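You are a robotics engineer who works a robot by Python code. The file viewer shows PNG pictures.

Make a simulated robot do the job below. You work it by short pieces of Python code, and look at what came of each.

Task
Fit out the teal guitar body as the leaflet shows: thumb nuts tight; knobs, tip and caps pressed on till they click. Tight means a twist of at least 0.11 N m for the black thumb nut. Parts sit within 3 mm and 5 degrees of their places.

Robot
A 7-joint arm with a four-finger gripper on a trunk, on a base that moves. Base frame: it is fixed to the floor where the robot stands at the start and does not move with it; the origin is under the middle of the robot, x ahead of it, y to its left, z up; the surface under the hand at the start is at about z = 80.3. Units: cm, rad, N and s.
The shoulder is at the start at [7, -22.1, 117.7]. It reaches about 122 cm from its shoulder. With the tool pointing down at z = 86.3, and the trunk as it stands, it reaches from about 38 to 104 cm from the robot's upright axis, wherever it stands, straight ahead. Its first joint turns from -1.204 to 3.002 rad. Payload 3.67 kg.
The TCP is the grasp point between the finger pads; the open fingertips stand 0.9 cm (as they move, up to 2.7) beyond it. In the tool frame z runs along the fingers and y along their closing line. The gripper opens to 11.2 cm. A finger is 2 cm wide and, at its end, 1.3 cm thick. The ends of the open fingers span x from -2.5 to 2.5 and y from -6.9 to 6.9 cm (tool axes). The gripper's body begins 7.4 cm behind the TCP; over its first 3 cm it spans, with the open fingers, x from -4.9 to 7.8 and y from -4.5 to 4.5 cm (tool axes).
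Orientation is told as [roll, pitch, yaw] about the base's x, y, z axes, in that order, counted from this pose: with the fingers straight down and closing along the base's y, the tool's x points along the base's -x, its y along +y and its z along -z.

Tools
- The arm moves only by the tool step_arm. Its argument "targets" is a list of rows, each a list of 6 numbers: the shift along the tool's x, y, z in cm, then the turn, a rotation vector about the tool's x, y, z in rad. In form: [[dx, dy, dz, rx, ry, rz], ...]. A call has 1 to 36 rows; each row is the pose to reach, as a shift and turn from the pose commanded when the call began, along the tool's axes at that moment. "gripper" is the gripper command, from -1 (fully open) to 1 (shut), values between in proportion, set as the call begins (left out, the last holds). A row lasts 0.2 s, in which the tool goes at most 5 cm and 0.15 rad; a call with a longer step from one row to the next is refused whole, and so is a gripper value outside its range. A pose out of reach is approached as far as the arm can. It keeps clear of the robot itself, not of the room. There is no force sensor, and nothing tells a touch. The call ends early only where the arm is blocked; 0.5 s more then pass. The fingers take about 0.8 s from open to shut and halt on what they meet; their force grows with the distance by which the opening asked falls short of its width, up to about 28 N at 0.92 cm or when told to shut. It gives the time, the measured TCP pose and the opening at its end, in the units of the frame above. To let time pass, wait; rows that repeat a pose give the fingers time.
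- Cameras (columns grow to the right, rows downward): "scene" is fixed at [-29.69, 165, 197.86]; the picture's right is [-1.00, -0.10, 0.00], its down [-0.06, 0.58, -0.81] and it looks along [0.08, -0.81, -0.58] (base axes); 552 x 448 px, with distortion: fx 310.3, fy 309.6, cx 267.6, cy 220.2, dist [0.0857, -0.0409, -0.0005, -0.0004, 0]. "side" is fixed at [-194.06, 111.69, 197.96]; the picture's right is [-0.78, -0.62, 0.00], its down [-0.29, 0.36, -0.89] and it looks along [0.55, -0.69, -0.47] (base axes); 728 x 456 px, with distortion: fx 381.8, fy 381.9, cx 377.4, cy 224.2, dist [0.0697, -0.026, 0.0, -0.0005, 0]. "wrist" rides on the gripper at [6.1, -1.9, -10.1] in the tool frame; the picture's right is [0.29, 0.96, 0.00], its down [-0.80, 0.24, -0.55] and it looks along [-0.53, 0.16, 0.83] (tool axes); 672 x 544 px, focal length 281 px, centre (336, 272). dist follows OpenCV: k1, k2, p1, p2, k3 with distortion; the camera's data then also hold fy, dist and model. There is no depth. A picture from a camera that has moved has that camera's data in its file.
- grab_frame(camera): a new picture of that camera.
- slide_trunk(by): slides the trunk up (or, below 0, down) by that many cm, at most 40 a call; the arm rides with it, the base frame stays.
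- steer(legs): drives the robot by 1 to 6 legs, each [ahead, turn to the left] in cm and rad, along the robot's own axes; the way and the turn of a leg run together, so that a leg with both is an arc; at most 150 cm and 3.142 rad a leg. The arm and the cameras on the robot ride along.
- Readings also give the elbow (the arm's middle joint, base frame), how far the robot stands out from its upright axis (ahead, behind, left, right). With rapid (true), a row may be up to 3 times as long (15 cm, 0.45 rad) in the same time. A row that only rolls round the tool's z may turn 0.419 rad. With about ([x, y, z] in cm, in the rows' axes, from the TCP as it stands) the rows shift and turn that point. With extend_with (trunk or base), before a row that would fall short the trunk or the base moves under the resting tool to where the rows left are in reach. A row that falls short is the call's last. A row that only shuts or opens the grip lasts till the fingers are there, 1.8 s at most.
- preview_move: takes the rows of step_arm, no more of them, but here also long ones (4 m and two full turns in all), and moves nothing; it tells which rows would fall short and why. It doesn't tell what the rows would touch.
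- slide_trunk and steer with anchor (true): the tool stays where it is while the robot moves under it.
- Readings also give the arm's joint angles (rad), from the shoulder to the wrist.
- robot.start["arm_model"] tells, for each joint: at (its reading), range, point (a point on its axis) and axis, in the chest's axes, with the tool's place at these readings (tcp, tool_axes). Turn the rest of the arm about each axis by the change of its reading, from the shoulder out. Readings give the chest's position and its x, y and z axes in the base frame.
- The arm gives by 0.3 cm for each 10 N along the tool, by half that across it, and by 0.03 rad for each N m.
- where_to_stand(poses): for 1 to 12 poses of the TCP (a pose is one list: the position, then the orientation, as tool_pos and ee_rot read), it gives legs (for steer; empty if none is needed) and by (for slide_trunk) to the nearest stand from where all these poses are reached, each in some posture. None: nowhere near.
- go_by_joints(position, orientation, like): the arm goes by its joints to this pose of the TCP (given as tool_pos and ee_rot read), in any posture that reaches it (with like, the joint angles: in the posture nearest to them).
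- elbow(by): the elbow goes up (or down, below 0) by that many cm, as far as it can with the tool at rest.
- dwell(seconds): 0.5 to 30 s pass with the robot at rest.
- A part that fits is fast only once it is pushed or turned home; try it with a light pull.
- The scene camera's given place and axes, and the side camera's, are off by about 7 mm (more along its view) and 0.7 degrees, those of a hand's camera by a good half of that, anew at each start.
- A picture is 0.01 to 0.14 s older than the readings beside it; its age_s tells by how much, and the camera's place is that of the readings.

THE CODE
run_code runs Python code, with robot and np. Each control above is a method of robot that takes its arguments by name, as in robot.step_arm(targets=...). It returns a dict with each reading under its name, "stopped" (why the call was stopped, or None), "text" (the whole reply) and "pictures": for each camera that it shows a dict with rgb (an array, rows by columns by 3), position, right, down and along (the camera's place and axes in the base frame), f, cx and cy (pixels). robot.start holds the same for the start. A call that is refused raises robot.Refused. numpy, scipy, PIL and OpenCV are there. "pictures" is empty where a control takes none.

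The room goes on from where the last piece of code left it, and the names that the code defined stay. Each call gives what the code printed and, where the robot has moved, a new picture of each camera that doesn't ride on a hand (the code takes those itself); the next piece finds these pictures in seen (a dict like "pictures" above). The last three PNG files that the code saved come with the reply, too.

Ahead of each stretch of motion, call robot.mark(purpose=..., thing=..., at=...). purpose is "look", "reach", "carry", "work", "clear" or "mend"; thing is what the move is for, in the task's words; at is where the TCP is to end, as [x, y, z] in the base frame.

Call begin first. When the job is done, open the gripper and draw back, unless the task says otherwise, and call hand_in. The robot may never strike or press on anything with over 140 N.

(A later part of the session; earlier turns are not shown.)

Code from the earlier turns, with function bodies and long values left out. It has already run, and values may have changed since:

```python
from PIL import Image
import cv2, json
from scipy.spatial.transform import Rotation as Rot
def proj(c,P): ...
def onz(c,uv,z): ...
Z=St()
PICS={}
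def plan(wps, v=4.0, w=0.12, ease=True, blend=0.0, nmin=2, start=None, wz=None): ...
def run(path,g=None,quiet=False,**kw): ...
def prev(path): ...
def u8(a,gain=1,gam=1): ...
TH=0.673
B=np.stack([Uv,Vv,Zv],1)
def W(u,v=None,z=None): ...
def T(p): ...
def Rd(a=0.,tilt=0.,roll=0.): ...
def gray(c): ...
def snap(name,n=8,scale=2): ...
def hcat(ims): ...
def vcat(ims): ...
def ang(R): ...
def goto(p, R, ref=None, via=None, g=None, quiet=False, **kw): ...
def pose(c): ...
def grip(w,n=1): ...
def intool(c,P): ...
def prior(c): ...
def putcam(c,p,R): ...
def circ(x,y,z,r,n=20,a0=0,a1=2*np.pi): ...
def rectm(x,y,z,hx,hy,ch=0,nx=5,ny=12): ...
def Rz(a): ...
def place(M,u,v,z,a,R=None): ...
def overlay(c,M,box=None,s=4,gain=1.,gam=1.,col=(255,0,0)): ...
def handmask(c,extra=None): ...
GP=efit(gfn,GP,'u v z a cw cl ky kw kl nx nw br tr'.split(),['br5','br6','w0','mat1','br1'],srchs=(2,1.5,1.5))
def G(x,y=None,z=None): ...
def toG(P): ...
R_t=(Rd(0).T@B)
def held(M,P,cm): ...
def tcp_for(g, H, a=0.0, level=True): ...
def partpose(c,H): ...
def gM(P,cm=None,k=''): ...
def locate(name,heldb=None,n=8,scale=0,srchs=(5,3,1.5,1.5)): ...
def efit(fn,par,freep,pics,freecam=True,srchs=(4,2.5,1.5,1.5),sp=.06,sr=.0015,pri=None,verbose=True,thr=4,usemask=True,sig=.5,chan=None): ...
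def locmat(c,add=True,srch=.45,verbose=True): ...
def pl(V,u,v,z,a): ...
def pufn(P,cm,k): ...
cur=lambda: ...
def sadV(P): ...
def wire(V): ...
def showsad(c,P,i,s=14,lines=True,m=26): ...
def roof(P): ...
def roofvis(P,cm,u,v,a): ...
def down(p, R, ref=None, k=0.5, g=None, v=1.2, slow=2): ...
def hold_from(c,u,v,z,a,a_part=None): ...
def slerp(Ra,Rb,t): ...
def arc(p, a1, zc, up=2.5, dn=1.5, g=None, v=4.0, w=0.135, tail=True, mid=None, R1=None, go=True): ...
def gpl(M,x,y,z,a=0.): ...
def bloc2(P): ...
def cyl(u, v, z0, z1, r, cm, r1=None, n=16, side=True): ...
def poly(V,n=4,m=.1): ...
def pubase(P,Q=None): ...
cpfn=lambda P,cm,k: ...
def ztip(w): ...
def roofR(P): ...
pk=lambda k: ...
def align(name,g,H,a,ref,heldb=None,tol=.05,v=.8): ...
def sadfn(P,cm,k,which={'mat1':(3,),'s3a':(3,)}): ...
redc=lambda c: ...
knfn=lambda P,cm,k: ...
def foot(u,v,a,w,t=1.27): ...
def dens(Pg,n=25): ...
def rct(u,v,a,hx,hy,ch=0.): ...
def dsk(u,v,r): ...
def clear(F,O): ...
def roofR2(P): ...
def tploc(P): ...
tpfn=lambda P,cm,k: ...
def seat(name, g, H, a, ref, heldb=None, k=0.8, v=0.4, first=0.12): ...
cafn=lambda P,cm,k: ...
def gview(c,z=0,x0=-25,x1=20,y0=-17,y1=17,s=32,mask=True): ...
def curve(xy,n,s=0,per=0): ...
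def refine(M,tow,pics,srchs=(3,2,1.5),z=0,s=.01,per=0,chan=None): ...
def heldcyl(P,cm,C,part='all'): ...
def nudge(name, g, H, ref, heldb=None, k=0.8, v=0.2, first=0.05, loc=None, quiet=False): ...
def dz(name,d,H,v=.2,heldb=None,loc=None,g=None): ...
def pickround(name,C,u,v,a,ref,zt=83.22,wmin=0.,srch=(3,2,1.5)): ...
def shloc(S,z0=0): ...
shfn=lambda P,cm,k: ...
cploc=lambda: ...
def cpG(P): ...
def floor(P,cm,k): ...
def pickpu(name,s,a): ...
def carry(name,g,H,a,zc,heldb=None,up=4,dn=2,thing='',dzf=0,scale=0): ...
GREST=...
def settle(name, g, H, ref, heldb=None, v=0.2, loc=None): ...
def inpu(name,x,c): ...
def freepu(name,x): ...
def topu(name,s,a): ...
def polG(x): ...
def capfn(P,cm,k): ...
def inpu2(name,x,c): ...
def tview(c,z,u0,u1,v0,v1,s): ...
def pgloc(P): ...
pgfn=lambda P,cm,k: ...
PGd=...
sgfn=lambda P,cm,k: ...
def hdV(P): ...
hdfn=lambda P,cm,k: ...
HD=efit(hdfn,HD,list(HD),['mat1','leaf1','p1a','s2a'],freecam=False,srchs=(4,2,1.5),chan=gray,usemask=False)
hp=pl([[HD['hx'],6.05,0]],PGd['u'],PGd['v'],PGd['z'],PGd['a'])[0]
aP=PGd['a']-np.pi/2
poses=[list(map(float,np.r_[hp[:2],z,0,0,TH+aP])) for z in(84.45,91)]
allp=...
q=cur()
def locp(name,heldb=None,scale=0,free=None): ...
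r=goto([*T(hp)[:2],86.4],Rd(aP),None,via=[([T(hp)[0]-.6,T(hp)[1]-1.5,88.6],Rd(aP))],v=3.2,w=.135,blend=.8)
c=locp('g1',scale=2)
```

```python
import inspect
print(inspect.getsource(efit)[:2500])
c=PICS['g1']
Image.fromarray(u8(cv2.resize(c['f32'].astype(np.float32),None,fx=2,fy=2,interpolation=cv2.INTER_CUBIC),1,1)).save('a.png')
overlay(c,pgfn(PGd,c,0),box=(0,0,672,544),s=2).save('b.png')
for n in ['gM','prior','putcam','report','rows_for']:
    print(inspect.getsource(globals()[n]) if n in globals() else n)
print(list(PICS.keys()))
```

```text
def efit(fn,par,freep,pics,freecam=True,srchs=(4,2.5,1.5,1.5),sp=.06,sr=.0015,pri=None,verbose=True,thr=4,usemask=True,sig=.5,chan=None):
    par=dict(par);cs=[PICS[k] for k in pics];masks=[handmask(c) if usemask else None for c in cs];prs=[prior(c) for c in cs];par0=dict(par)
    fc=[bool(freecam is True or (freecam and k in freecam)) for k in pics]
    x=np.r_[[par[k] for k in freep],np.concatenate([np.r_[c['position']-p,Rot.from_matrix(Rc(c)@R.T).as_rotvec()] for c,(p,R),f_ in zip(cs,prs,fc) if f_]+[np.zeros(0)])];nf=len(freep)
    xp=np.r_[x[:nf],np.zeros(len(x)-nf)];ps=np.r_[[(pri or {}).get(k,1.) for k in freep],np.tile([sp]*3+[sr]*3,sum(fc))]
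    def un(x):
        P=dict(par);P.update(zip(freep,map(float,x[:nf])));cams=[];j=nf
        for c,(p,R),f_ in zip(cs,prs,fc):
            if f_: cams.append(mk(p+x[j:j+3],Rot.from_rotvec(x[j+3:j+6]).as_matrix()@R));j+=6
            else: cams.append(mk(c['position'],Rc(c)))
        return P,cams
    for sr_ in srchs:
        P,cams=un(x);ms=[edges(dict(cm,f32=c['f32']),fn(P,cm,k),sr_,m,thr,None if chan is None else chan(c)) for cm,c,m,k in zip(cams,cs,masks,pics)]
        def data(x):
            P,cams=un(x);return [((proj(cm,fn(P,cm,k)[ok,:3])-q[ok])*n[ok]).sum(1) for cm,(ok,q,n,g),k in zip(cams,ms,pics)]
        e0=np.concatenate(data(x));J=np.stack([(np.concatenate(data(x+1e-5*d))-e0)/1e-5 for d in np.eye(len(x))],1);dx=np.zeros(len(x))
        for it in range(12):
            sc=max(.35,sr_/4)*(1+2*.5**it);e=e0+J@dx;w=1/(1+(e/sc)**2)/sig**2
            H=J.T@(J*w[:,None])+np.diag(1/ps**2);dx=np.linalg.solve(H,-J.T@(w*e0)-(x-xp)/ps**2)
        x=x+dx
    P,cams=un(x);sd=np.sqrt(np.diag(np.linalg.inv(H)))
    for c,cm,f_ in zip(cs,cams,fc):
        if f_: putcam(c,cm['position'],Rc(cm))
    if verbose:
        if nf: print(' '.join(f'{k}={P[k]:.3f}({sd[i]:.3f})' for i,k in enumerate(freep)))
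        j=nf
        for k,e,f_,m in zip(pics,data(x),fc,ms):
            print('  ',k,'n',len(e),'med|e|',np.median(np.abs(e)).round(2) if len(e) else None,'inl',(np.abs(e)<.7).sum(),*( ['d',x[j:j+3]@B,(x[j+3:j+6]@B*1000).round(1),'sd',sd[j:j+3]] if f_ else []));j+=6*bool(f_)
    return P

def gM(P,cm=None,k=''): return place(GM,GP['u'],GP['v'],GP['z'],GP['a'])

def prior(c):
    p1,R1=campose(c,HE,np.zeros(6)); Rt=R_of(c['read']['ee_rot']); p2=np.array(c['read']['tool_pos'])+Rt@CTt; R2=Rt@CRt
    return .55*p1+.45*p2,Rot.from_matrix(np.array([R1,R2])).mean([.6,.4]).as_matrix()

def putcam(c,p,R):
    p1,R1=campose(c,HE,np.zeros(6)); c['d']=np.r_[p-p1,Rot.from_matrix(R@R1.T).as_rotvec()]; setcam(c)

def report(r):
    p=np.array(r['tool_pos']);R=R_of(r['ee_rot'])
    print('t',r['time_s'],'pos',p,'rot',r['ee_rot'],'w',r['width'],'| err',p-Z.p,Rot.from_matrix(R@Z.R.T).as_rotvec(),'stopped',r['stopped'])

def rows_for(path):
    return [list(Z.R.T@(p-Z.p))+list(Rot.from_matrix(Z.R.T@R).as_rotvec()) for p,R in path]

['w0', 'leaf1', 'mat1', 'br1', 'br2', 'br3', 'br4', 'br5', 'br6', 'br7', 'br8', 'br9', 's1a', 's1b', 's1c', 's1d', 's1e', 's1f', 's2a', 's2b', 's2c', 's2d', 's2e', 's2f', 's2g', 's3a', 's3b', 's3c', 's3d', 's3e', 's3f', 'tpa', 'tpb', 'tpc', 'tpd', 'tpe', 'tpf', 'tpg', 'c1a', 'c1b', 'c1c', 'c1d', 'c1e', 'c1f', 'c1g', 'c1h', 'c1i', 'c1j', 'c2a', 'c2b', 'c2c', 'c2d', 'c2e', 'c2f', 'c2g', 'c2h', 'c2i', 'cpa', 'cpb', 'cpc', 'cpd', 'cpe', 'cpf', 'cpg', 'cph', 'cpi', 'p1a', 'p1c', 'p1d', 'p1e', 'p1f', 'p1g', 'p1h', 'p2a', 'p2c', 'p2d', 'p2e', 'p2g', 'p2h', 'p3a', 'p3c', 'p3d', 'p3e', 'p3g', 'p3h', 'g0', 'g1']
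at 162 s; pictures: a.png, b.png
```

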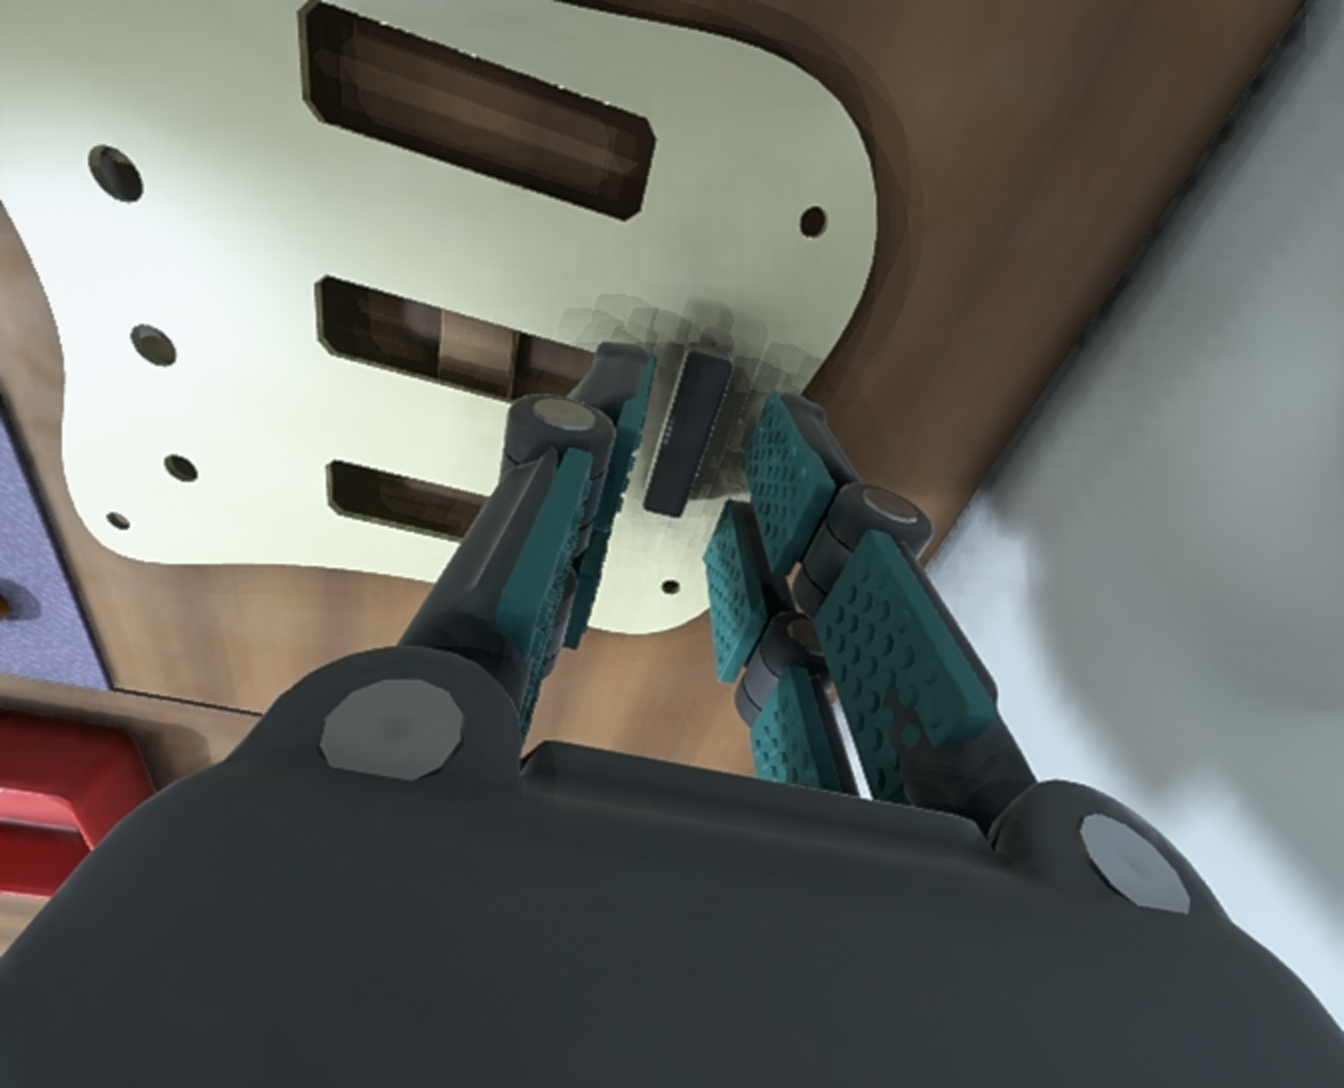

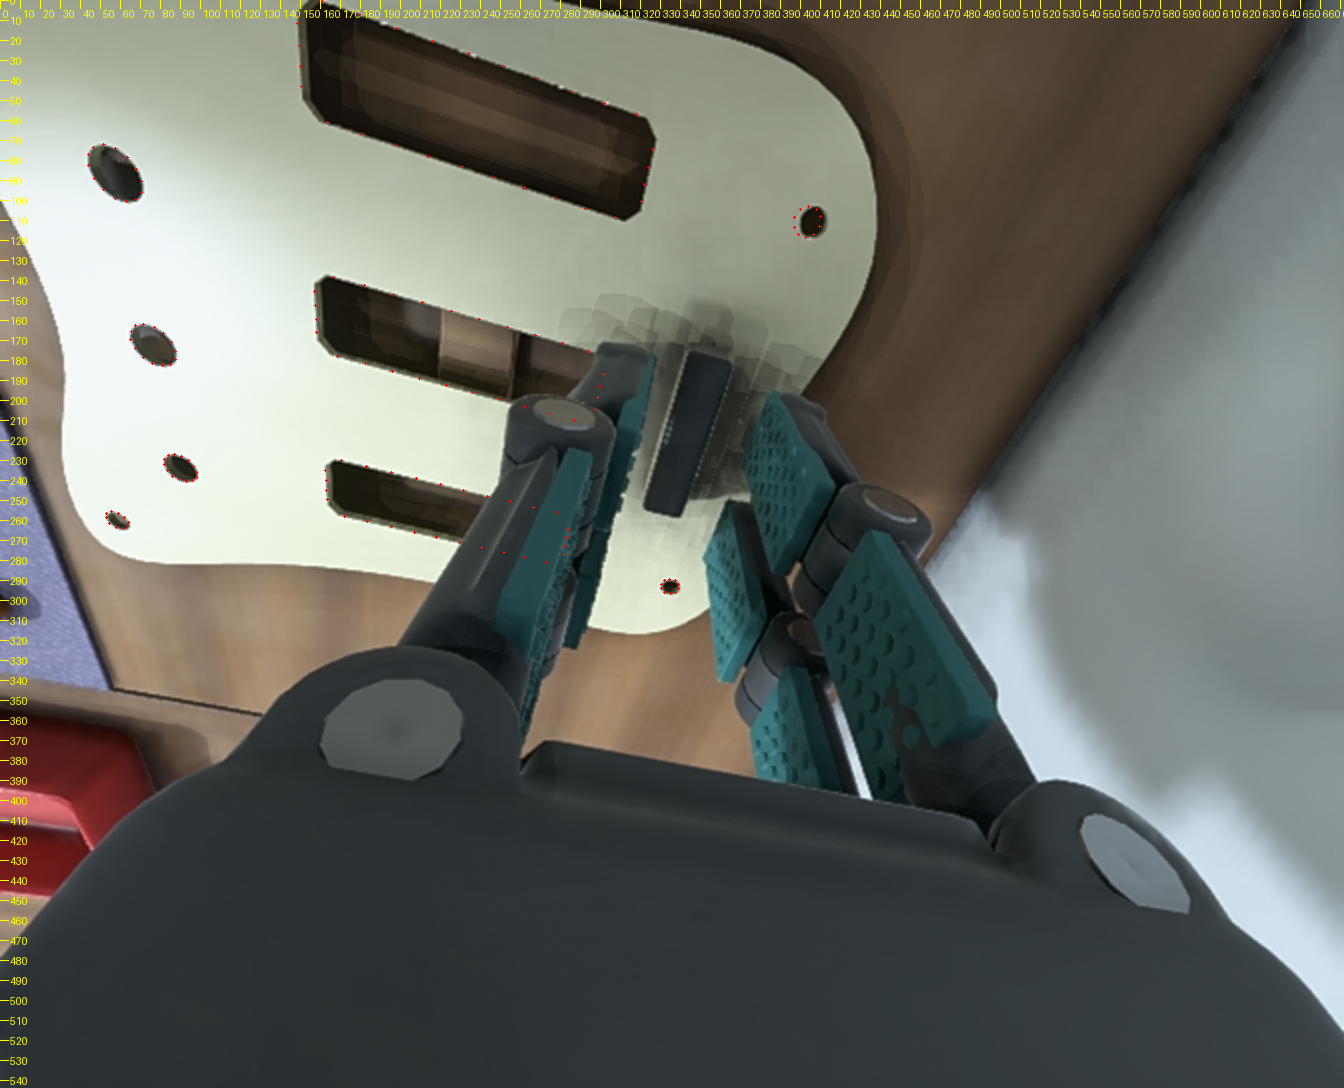

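```python
c=PICS['g1']
print(toG(onz(c,(406,111),PGd['z'])) , (onz(c,(406,111),PGd['z'])-W(PGd['u'],PGd['v'],PGd['z']))@(B@Rz(PGd['a'])))
P=dict(PGd);P['x0'],P['y0']=((onz(c,(406,110.5),PGd['z'])-W(PGd['u'],PGd['v'],PGd['z']))@(B@Rz(PGd['a'])))[:2]
P=efit(pgfn,P,['x0','y0','x1','y1'],['g1'],freecam=True,srchs=(2,1.5,1.5),chan=gray)
pose(c)
def hdl(H):
    return rectm(H['hx'],H['hy'],H['hh'],H['hl'],H['hw'],.1,14,4)
H2=efit(lambda Q,cm,k:place(hdl(Q),P['u'],P['v'],P['z'],P['a']),HD,['hx','hy','hl','hw'],['g1'],freecam=False,srchs=(3,2,1.5))
hcat([overlay(c,place(hdl(H2),P['u'],P['v'],P['z'],P['a']),box=(300,160,390,275),s=8,gain=1.3,gam=.7),overlay(c,pgfn(P,c,0),box=(380,90,430,130),s=8)]).save('a.png')
```

```text
[29.005 27.328 -2.57 ] [-5.19   7.388  0.   ]
x0=-5.203(0.012) y0=7.408(0.018) x1=5.808(0.025) y1=7.215(0.021)
   g1 n 134 med|e| 0.14 inl 129 d [ 0.04  -0.118 -0.044] [-1.  -0.4 -0.7] sd [0.022 0.014 0.018]
true [44.719 94.05  86.244] ang [-1.569 -0.001  0.001] off [ 0.327  0.    -0.156] [ 1.482 -0.98  -7.498] w 2.68
hx=0.277(0.010) hy=5.994(0.005) hl=2.277(0.010) hw=0.562(0.005)
   g1 n 36 med|e| 0.04 inl 36
at 162 s; pictures: a.png
```

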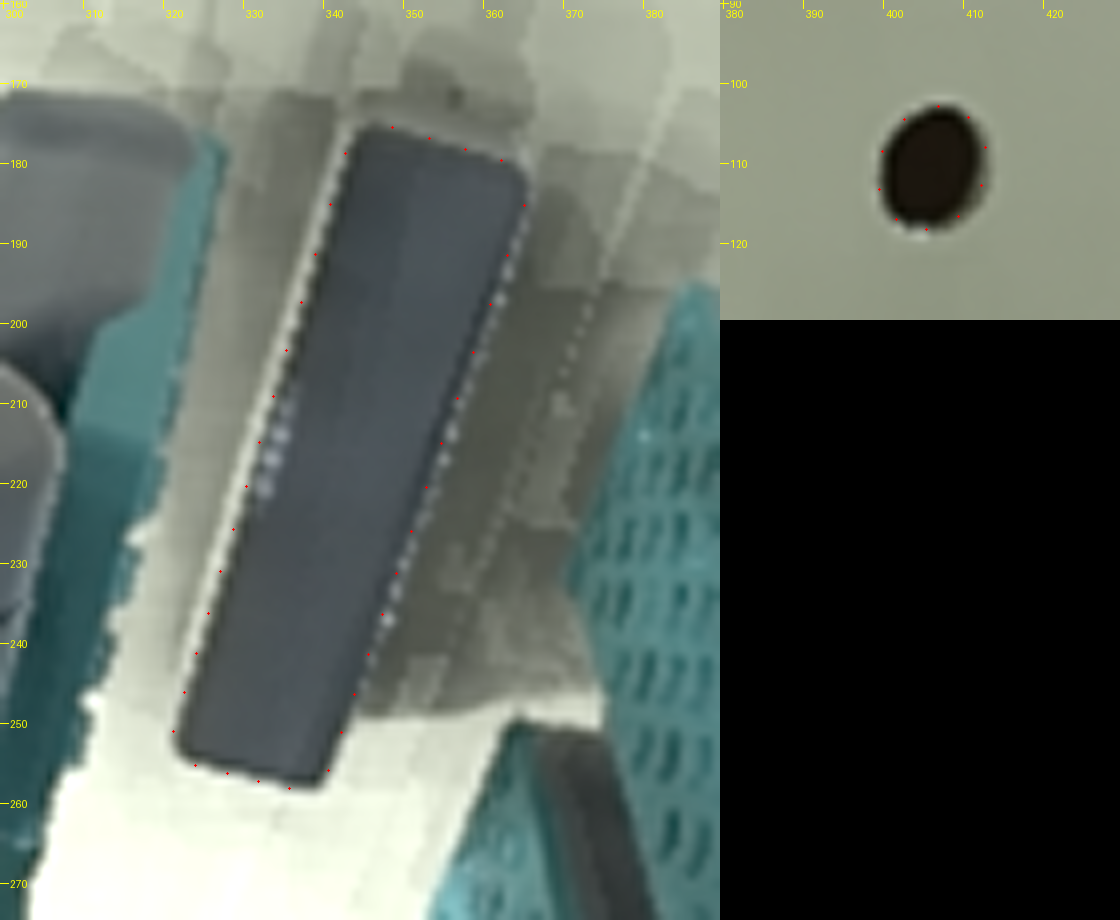

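```python
PGd.update(x0=-5.2,y0=7.4,x1=5.8,y1=7.2,x2=-6.7,y2=-10.6,x3=8.1,y3=-9.8)
c=PICS['g1'];efit(lambda P,cm,k:pgfn(PGd,cm,k),{},[],['g1'],srchs=(1.5,1.5),chan=gray);pose(c)
hp=W(PGd['u'],PGd['v'],PGd['z'])+B@Rz(PGd['a'])@[.3,6.0,0]
tg=T(hp);tg[2]=84.48;print(tg)
robot.mark(purpose='reach',thing='pickguard (by its finger rest)',at=list(map(float,W(tg))))
down(tg,Rd(aP),c,k=.85,v=.8)
c=locp('g2');print(intool(c,hp))
```

```text
g1 n 134 med|e| 0.13 inl 130 d [ 0.036 -0.117 -0.052] [-1.4 -0.7 -0.5] sd [0.019 0.014 0.013]
true [44.717 94.05  86.237] ang [-1.568 -0.001  0.001] off [ 0.325 -0.001 -0.163] [ 1.149 -1.291 -7.319] w 2.68
[44.38 94.   84.48]
t 164.4 pos [101.05  23.96  84.57] rot [0.005, 0.0, -0.885] w 2.68 | err [ 0.054 -0.147 -0.049] [ 0.003 -0.005 -0.003] stopped None
   g2 n 133 med|e| 0.18 inl 132 d [ 0.066 -0.047 -0.025] [-1.3 -1.5 -3.4] sd [0.016 0.011 0.012]
true [44.288 93.946 84.466] ang [-1.562 -0.003  0.002] off [ 0.184 -0.055 -0.153] [ 2.819 -3.702 -7.05 ] w 2.68
[-0.085  0.049  2.804]
at 164 s; pictures: scene, side
```

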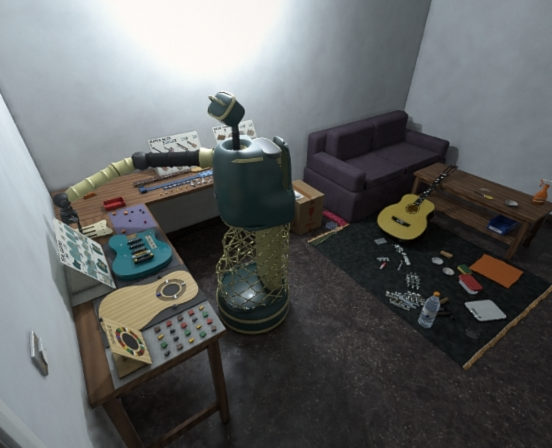

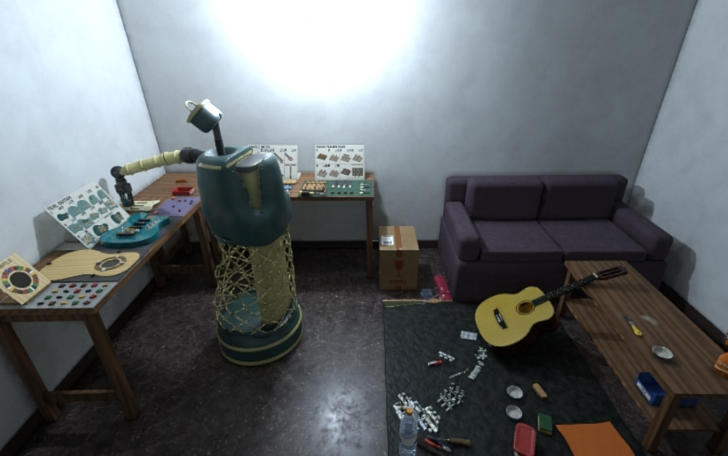

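```python
grip(0.)
c=snap('g3',8,0);c['held']=[];putcam(c,*prior(c));pose(c)
H=hold_from(c,PGd['u'],PGd['v'],PGd['z'],PGd['a']);print(H)
pgh=lambda P,cm,k:held(pgloc(PGd),P,cm)
H=efit(pgh,H,['x','y','h','rx','ry','rz'],['g3'],freecam=False,srchs=(5,3,1.5,1.5),chan=gray)
overlay(c,pgh(H,c,0),box=(0,0,672,400),s=2).save('a.png')
```

```text
t 165.2 pos [101.09  23.94  84.52] rot [0.003, 0.0, -0.887] w 1.21 | err [ 0.094 -0.167 -0.099] [ 0.002 -0.004 -0.005] stopped None
true [44.243 94.044 84.433] ang [-1.559 -0.001  0.002] off [ 0.139  0.043 -0.185] [ 2.71  -2.075 -4.546] w 1.21
{'x': np.float64(6.049312831207251), 'y': np.float64(-0.17600566445245144), 'h': np.float64(-2.760481354958399), 'rx': np.float64(-0.002135827284295401), 'ry': np.float64(-0.0005646453150380456), 'rz': np.float64(1.5691199346136064)}
x=6.011(0.006) y=-0.235(0.003) h=-2.740(0.008) rx=-0.002(0.002) ry=0.003(0.001) rz=1.571(0.001)
   g3 n 133 med|e| 0.13 inl 133
at 165 s; pictures: scene, side, a.png
```

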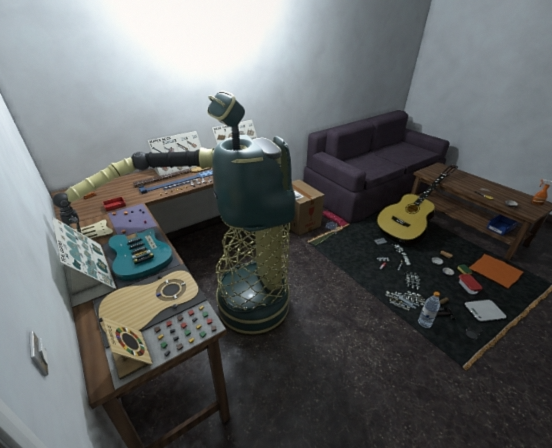

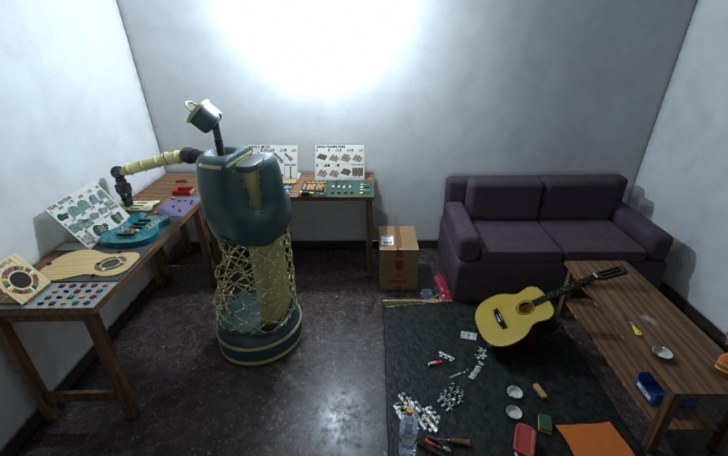

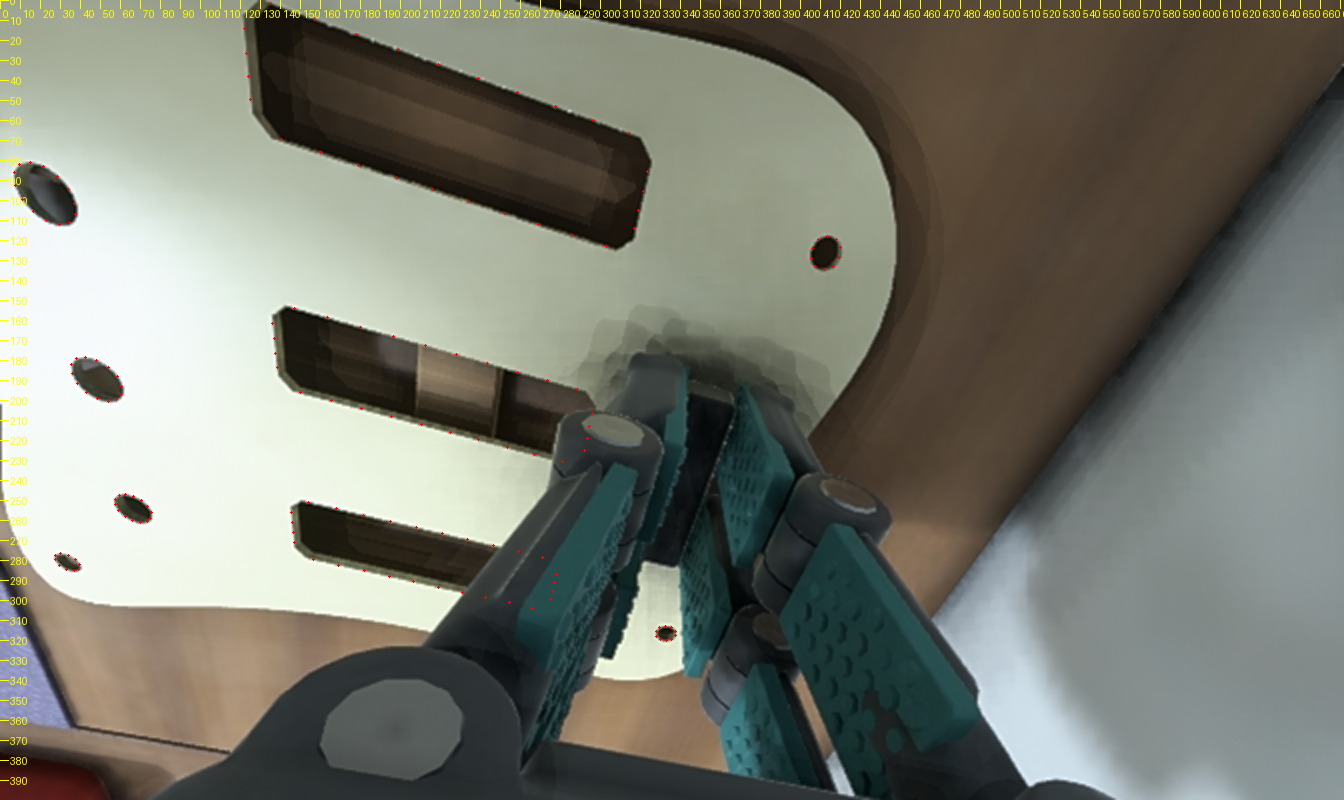

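```python
gpg=np.array([0,0,2.6])
p,R=tcp_for(gpg,H,0.);print(p,ang(R))
robot.mark(purpose='carry',thing='pickguard',at=list(map(float,W(p-[0,0,2.3]))))
a1=ang(R)[0];print(a1,Z.a)
path=arc(p-np.array([.15,.09,-.15]),a1,91.0,up=4,dn=1.2,R1=R,mid=(39,78,91.0),v=3.2,go=False)
print(len(path));print(np.round([T(q[0]) for q in path],1))
prev(path)
```

```text
[10.296 73.762 89.568] [-1.562 -0.003 -0.001]
-1.5624201021580857 -1.5611119971531124
19
[[44.1 94.  86.5]
 [43.2 93.5 89.3]
 [41.5 91.5 90.9]
 [40.8 88.5 91. ]
 [40.3 85.5 91. ]
 [39.8 82.4 91. ]
 [39.1 79.4 91. ]
 [36.7 77.7 91. ]
 [33.7 77.2 91. ]
 [30.6 76.8 91. ]
 [27.5 76.3 91. ]
 [24.4 75.8 91. ]
 [21.4 75.4 91. ]
 [18.3 74.9 91. ]
 [15.2 74.5 91. ]
 [12.2 74.  91. ]
 [10.3 73.7 90.8]
 [10.2 73.7 90. ]
 [10.1 73.7 89.7]]
every row is in reach
at 165 s; pictures: scene, side
```

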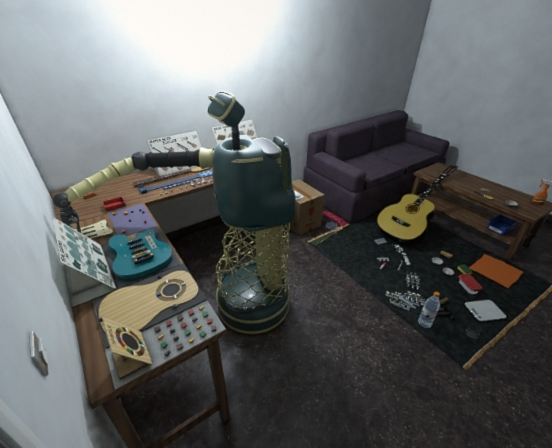

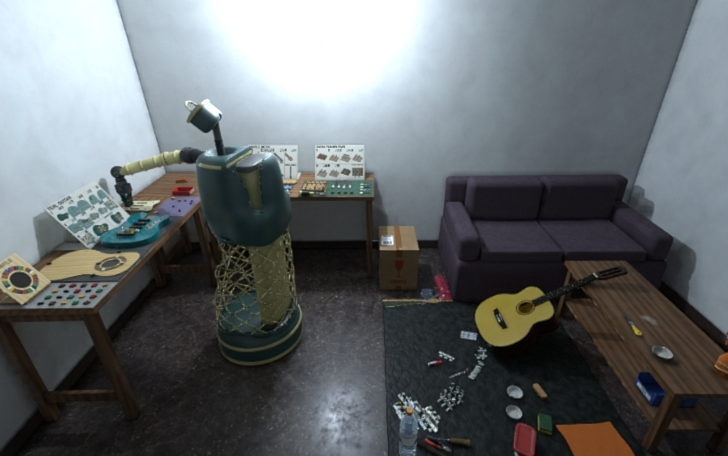

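```python
p0=Z.p.copy()
run([(p0+[0,0,d],Z.R) for d in(.4,1.2,2.3,3.2)])
c=snap('g4',8,0);c['held']=[];putcam(c,*prior(c));pose(c)
H1=efit(pgh,H,['x','y','h','rx','ry','rz'],['g4'],freecam=False,srchs=(8,5,3,1.5,1.5),chan=gray)
overlay(c,pgh(H1,c,0),box=(0,0,672,400),s=2).save('a.png')
```

```text
t 166.4 pos [101.18  24.05  87.65] rot [0.006, 0.0, -0.885] w 1.21 | err [ 0.184 -0.057 -0.169] [ 0.004 -0.006 -0.003] stopped None
true [44.283 94.083 87.671] ang [-1.558 -0.     0.005] off [ 0.18   0.082 -0.147] [ 5.801 -1.192 -3.202] w 1.21
x=6.011(0.006) y=-0.235(0.003) h=-2.746(0.009) rx=-0.002(0.002) ry=0.003(0.001) rz=1.571(0.001)
   g4 n 133 med|e| 0.19 inl 129
at 166 s; pictures: scene, side, a.png
```

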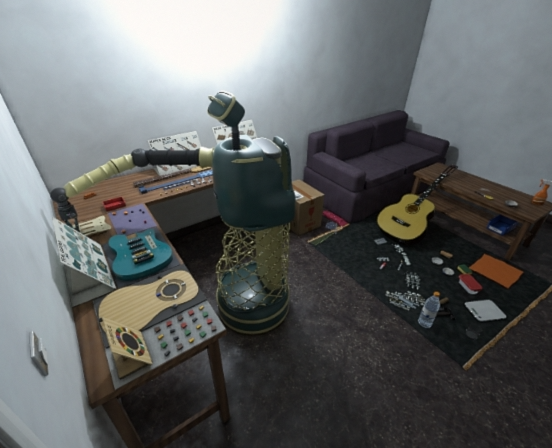

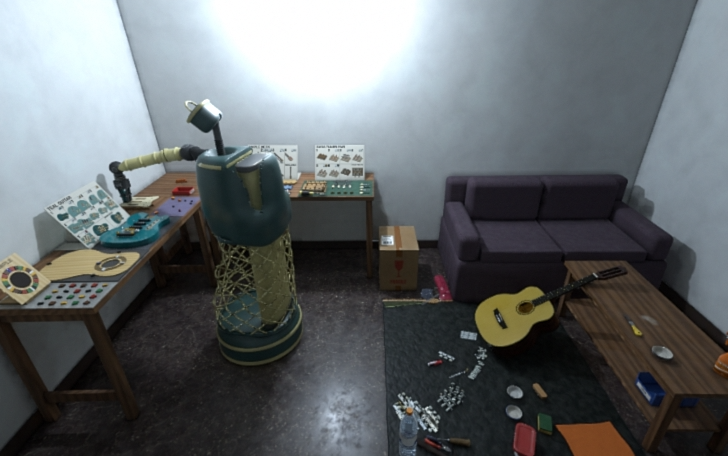

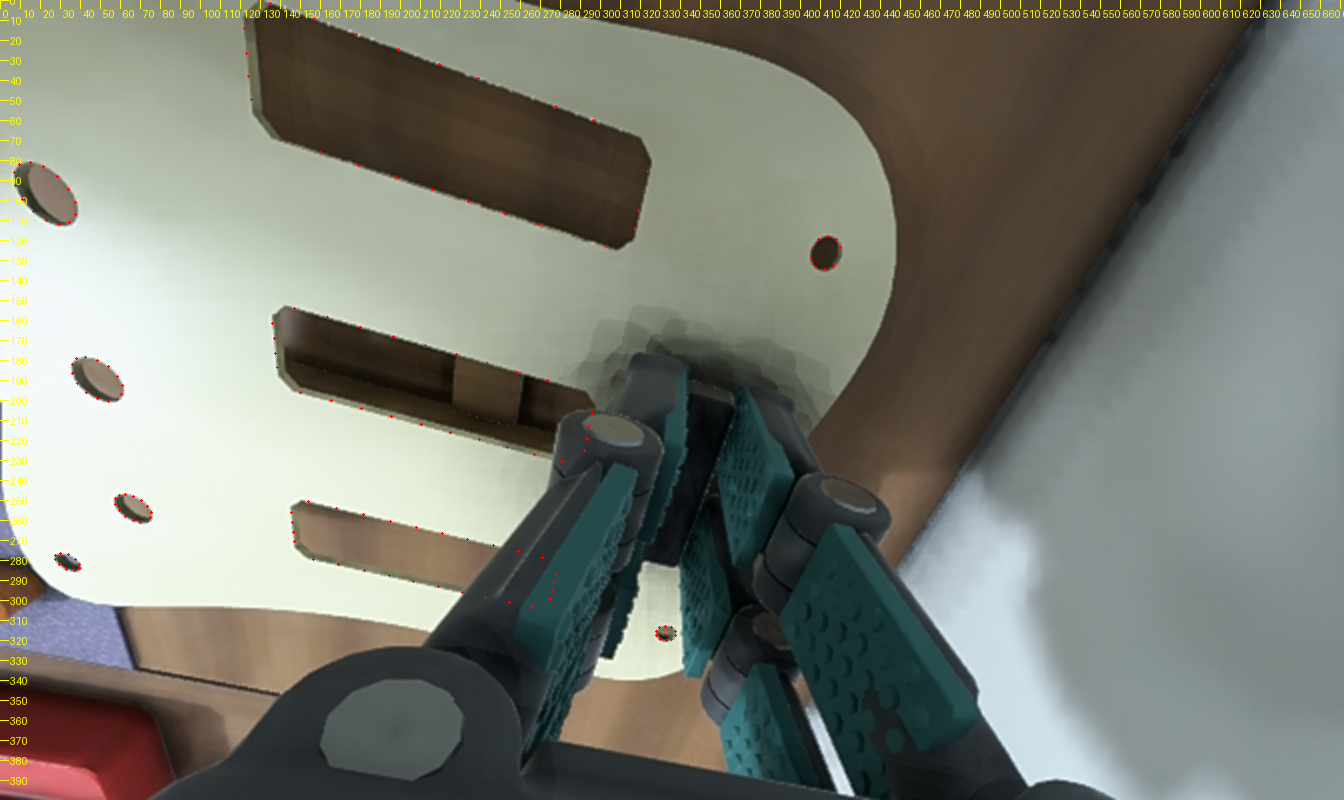

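```python
H=H1
g_=gray(PICS['g4']);g_=g_ if g_.ndim==2 else g_[...,0]
f=PICS['g4']['f32']
m=((f[...,1]>f[...,0]-3)&(f[...,1]>f[...,2]-3)&(f[...,1]>60)).astype(np.uint8);m[:,452:]=0;m[345:]=0
n_,lab,st,_=cv2.connectedComponentsWithStats(m);PGM=(lab==1+st[1:,4].argmax()).astype(np.uint8)
PGM=cv2.dilate(cv2.morphologyEx(PGM,cv2.MORPH_CLOSE,np.ones((3,3),np.uint8)),np.ones((7,7),np.uint8))
if '_handmask' not in globals(): _handmask=handmask
XM=[None]
def handmask(c,extra=None):
    m=_handmask(c,extra)
    if 'xm' not in c: c['xm']=XM[0] if c is PICS.get(list(PICS)[-1]) else None
    return m if c['xm'] is None else (m|c['xm'])
for k in PICS: PICS[k]['xm']=None
XM[0]=PGM
GM=np.r_[GREST,polG(-5),polG(0),polG(5)]
p,R=tcp_for(gpg,H,0.)
robot.mark(purpose='carry',thing='pickguard',at=list(map(float,W(p-[0,0,2.3]))))
arc(p-np.array([.1,.09,-.12]),ang(R)[0],90.8,up=.8,dn=1.2,R1=R,mid=(39,78,90.8),v=3.2)
c=snap('g5',8,0);c['held']=[];putcam(c,*prior(c));pose(c);print(partpose(c,H))
overlay(c,gM(None),box=(0,0,672,400),s=2).save('a.png')
Image.fromarray(handmask(c)*255).save('b.png')
```

```text
t 170.6 pos [64.29 38.02 89.43] rot [0.002, -0.001, -0.895] w 1.21 | err [ 0.328  0.069 -0.265] [ 0.003 -0.001 -0.006] stopped None
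true [10.376 74.004 89.375] ang [-1.567 -0.002  0.002] off [ 0.182  0.332 -0.321] [ 2.297  1.394 -5.024] w 1.21
(array([0.05 , 0.249, 2.386]), array([ 0.002,  0.001, -0.005]))
at 171 s; pictures: scene, side, a.png, b.png
```

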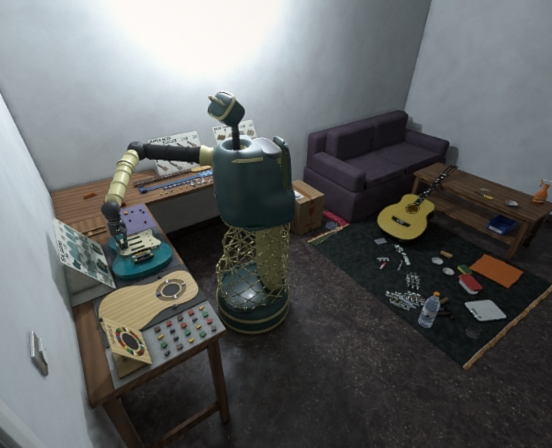

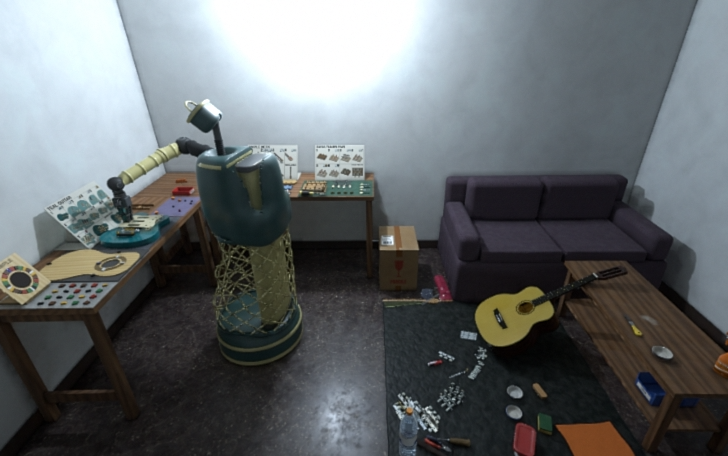

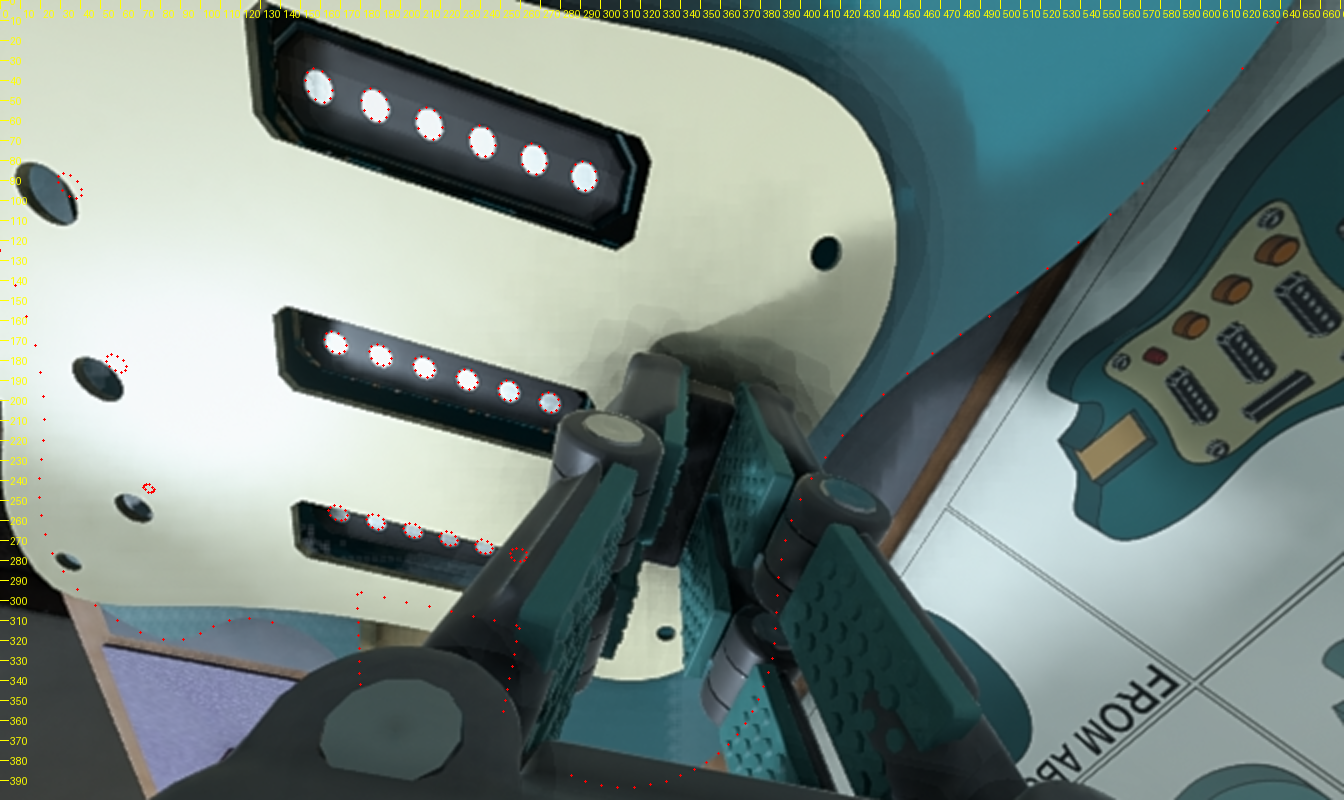

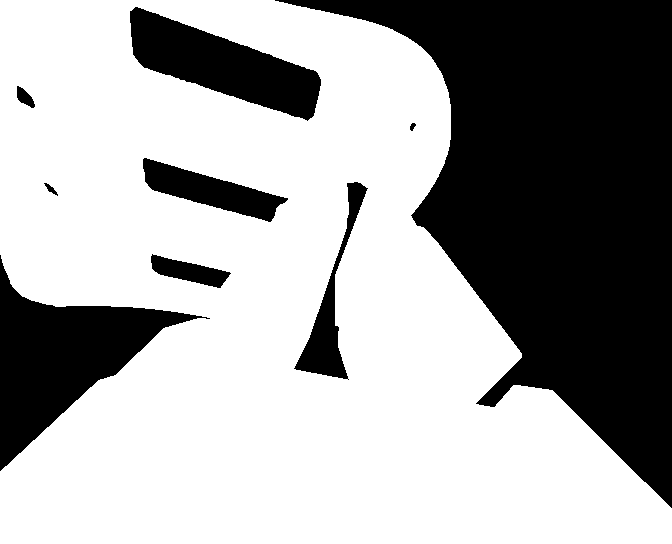

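```python
efit(gM,{},[],['g5'],srchs=(3,2,1.5,1.5));pose(c);print(partpose(c,H))
H2=efit(pgh,H,['x','y','h','rx','ry','rz'],['g5'],freecam=False,srchs=(2,1.5,1.5),chan=gray,usemask=False)
print(Z.last['text'][:900])
ST=np.array([[-5.2,7.4],[5.8,7.2],[-6.7,-10.6],[8.1,-9.8]])
# studs on the guitar from earlier pictures
def studs(P,cm,k): return np.concatenate([gpl(circ(P[f'x{i}'],P[f'y{i}'],P['h'],P['rt'],10),0,0,0) for i in range(4)])
P0=dict(h=1.15,rt=.15,**{f'{a}{i}':ST[i,j] for i in range(4) for j,a in enumerate('xy')})
ks=['p1d','p1e','p1h','p2d','p2h','p3d','p3h','cpd','cph','cpi']
ims=[]
for k in ks:
    cc=PICS[k];row=[]
    for i in range(4):
        uv=proj(cc,G(*ST[i],.6))
        if 15<uv[0]<657 and 15<uv[1]<529 and handmask(cc)[int(uv[1]),int(uv[0])]==0:
            M=np.r_[gpl(circ(*ST[i],1.15,.15,8),0,0,0),gpl(circ(*ST[i],0,.25,8),0,0,0)]
            row.append(overlay(cc,M,box=(int(uv[0])-15,int(uv[1])-15,int(uv[0])+15,int(uv[1])+15),s=5))
        else: row.append(Image.new('RGB',(150,150)))
    ims.append(vcat(row))
hcat(ims).save('a.png')
```

```text
g5 n 161 med|e| 0.13 inl 158 d [-0.034  0.01  -0.003] [-0.3 -1.5 -0.9] sd [0.019 0.012 0.009]
true [10.359 74.005 89.38 ] ang [-1.568 -0.003  0.001] off [ 0.165  0.334 -0.315] [ 2.039 -0.14  -5.94 ] w 1.21
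(array([0.032, 0.25 , 2.393]), array([ 0.002, -0.   , -0.006]))
x=6.008(0.005) y=-0.232(0.003) h=-2.759(0.008) rx=-0.003(0.001) ry=0.003(0.001) rz=1.570(0.000)
   g5 n 143 med|e| 0.16 inl 141
time_s: 170.6
tool_pos: [64.29, 38.02, 89.43]
ee_rot: [0.002, -0.001, -0.895]
width: 1.21
joint angles: [1.724, 0.41, 1.246, 1.679, 1.684, 1.297, -0.518]
elbow: [67.83, -8.3, 124.05]
joints allow a turn about the tool's z of: [3.491, -2.443]
trunk travel left (down, up): [-62.6, 21.4]
robot x, y, heading: [0.08, 0.19, 0.495]
stands out: [80.2, 28.0, 30.0, 48.4]
chest position: [0.01, -0.01, 117.78]
chest axes: [[0.8786, 0.4776, -0.0003], [-0.4776, 0.8786, 0.0003], [0.0005, -0.0001, 1.0]]
at 171 s; pictures: a.png
```

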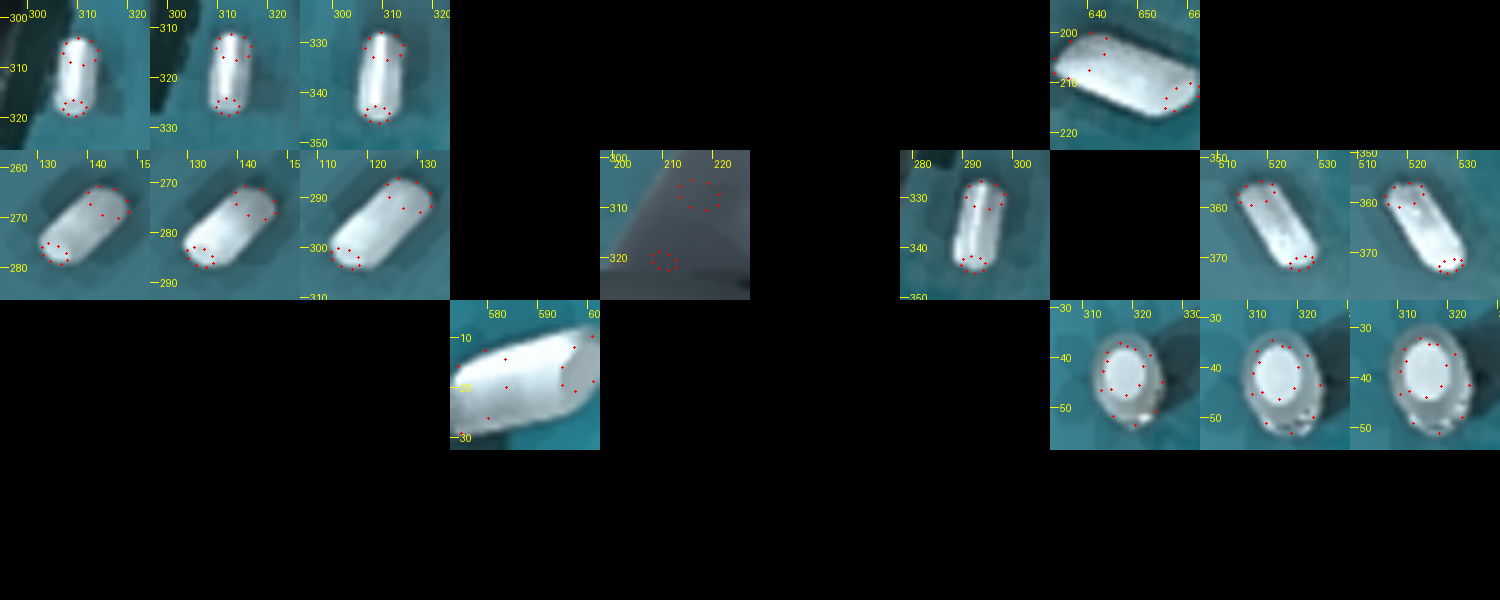

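```python
H=dict(H);H.update({k:(H[k]+H2[k])/2 for k in H})
def fix(name,g,H,ref,a=0.,k=1.,kr=1.,drift=(0,0,0),v=.2,loc=None,heldb=None,first=.03):
    # shift and turn by the miss, then go slowly to the wanted height
    q,rv=partpose(ref,H);Bg=B@Rz(GP['a'])
    dq=np.array(g)-q-np.array(drift);dq[:2]*=k
    rot=Rot.from_rotvec(Bg@((np.array([0,0,a])-rv)*kr)).as_matrix()
    o=Z.R@R_t@[H['x'],H['y'],H['h']]
    pt=Z.p+o-rot@o+Bg@dq;Rt=rot@Z.R
    p1=np.r_[pt[:2],Z.p[2]+(pt[2]-Z.p[2])*min(1,first/max(1e-6,abs(pt[2]-Z.p[2])))]
    run([((Z.p+p1)/2,slerp(Z.R,Rt,.5)),(p1,Rt)]+plan([(pt,Rt)],v=v,start=(p1,Rt),ease=False),quiet=True)
    c=(loc or locate)(name,heldb);q,rv=partpose(c,H);print('  part',q,rv,'miss',q-g);return c
def smiss(c,H):
    q,rv=partpose(c,H);Q=Rot.from_rotvec(rv).as_matrix();P=np.c_[ST,np.zeros(4)];return P@Q.T+q-P
c=fix('g6',[0,0,2.0],H,PICS['g5'],drift=(0,-.12,.1),v=.15)
print(smiss(c,H))
```

```text
g6 n 190 med|e| 0.16 inl 185 d [-0.031  0.018 -0.058] [-0.2 -0.7 -0.8] sd [0.017 0.01  0.008]
true [10.156 73.928 88.907] ang [-1.559 -0.011 -0.002] off [ 0.033  0.383 -0.291] [ 0.542 -7.728 -3.756] w 1.21
  part [-0.098  0.165  1.932] [-0.002 -0.008  0.002] miss [-0.098  0.165 -0.068]
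[[-0.114  0.154  1.881]
 [-0.114  0.178  1.965]
 [-0.075  0.151  1.898]
 [-0.077  0.183  2.009]]
at 172 s; pictures: scene, side
```

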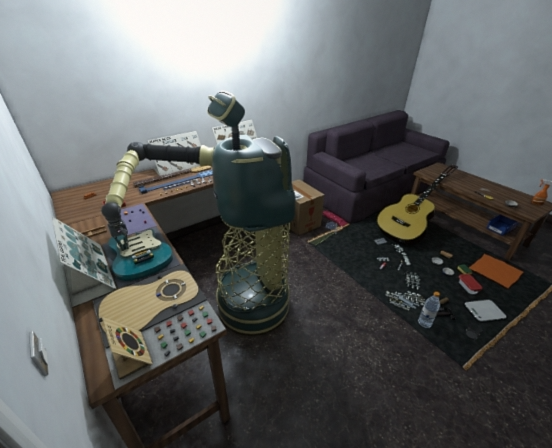

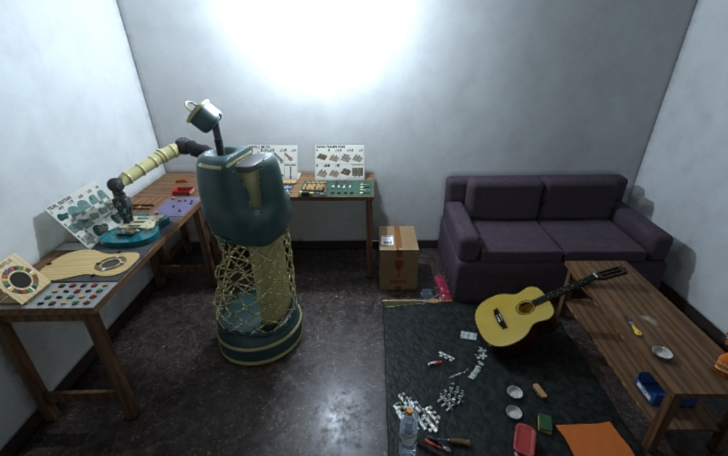

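```python
c=fix('g7',[0,0,1.72],H,PICS['g6'],k=.85,kr=0,v=.1)
print(smiss(c,H))
overlay(c,gM(None),box=(0,0,672,400),s=2).save('a.png')
```

```text
g7 n 184 med|e| 0.16 inl 179 d [0.015 0.025 0.004] [-0.9 -1.2 -1.2] sd [0.017 0.009 0.008]
true [10.244 73.752 88.768] ang [-1.56  -0.011 -0.002] off [ 0.037  0.347 -0.218] [ 0.783 -7.359 -3.872] w 1.21
  part [-0.013 -0.011  1.791] [-0.001 -0.007  0.002] miss [-0.013 -0.011  0.071]
[[-0.028 -0.022  1.744]
 [-0.028  0.001  1.823]
 [ 0.009 -0.025  1.757]
 [ 0.007  0.006  1.863]]
at 173 s; pictures: scene, side, a.png
```

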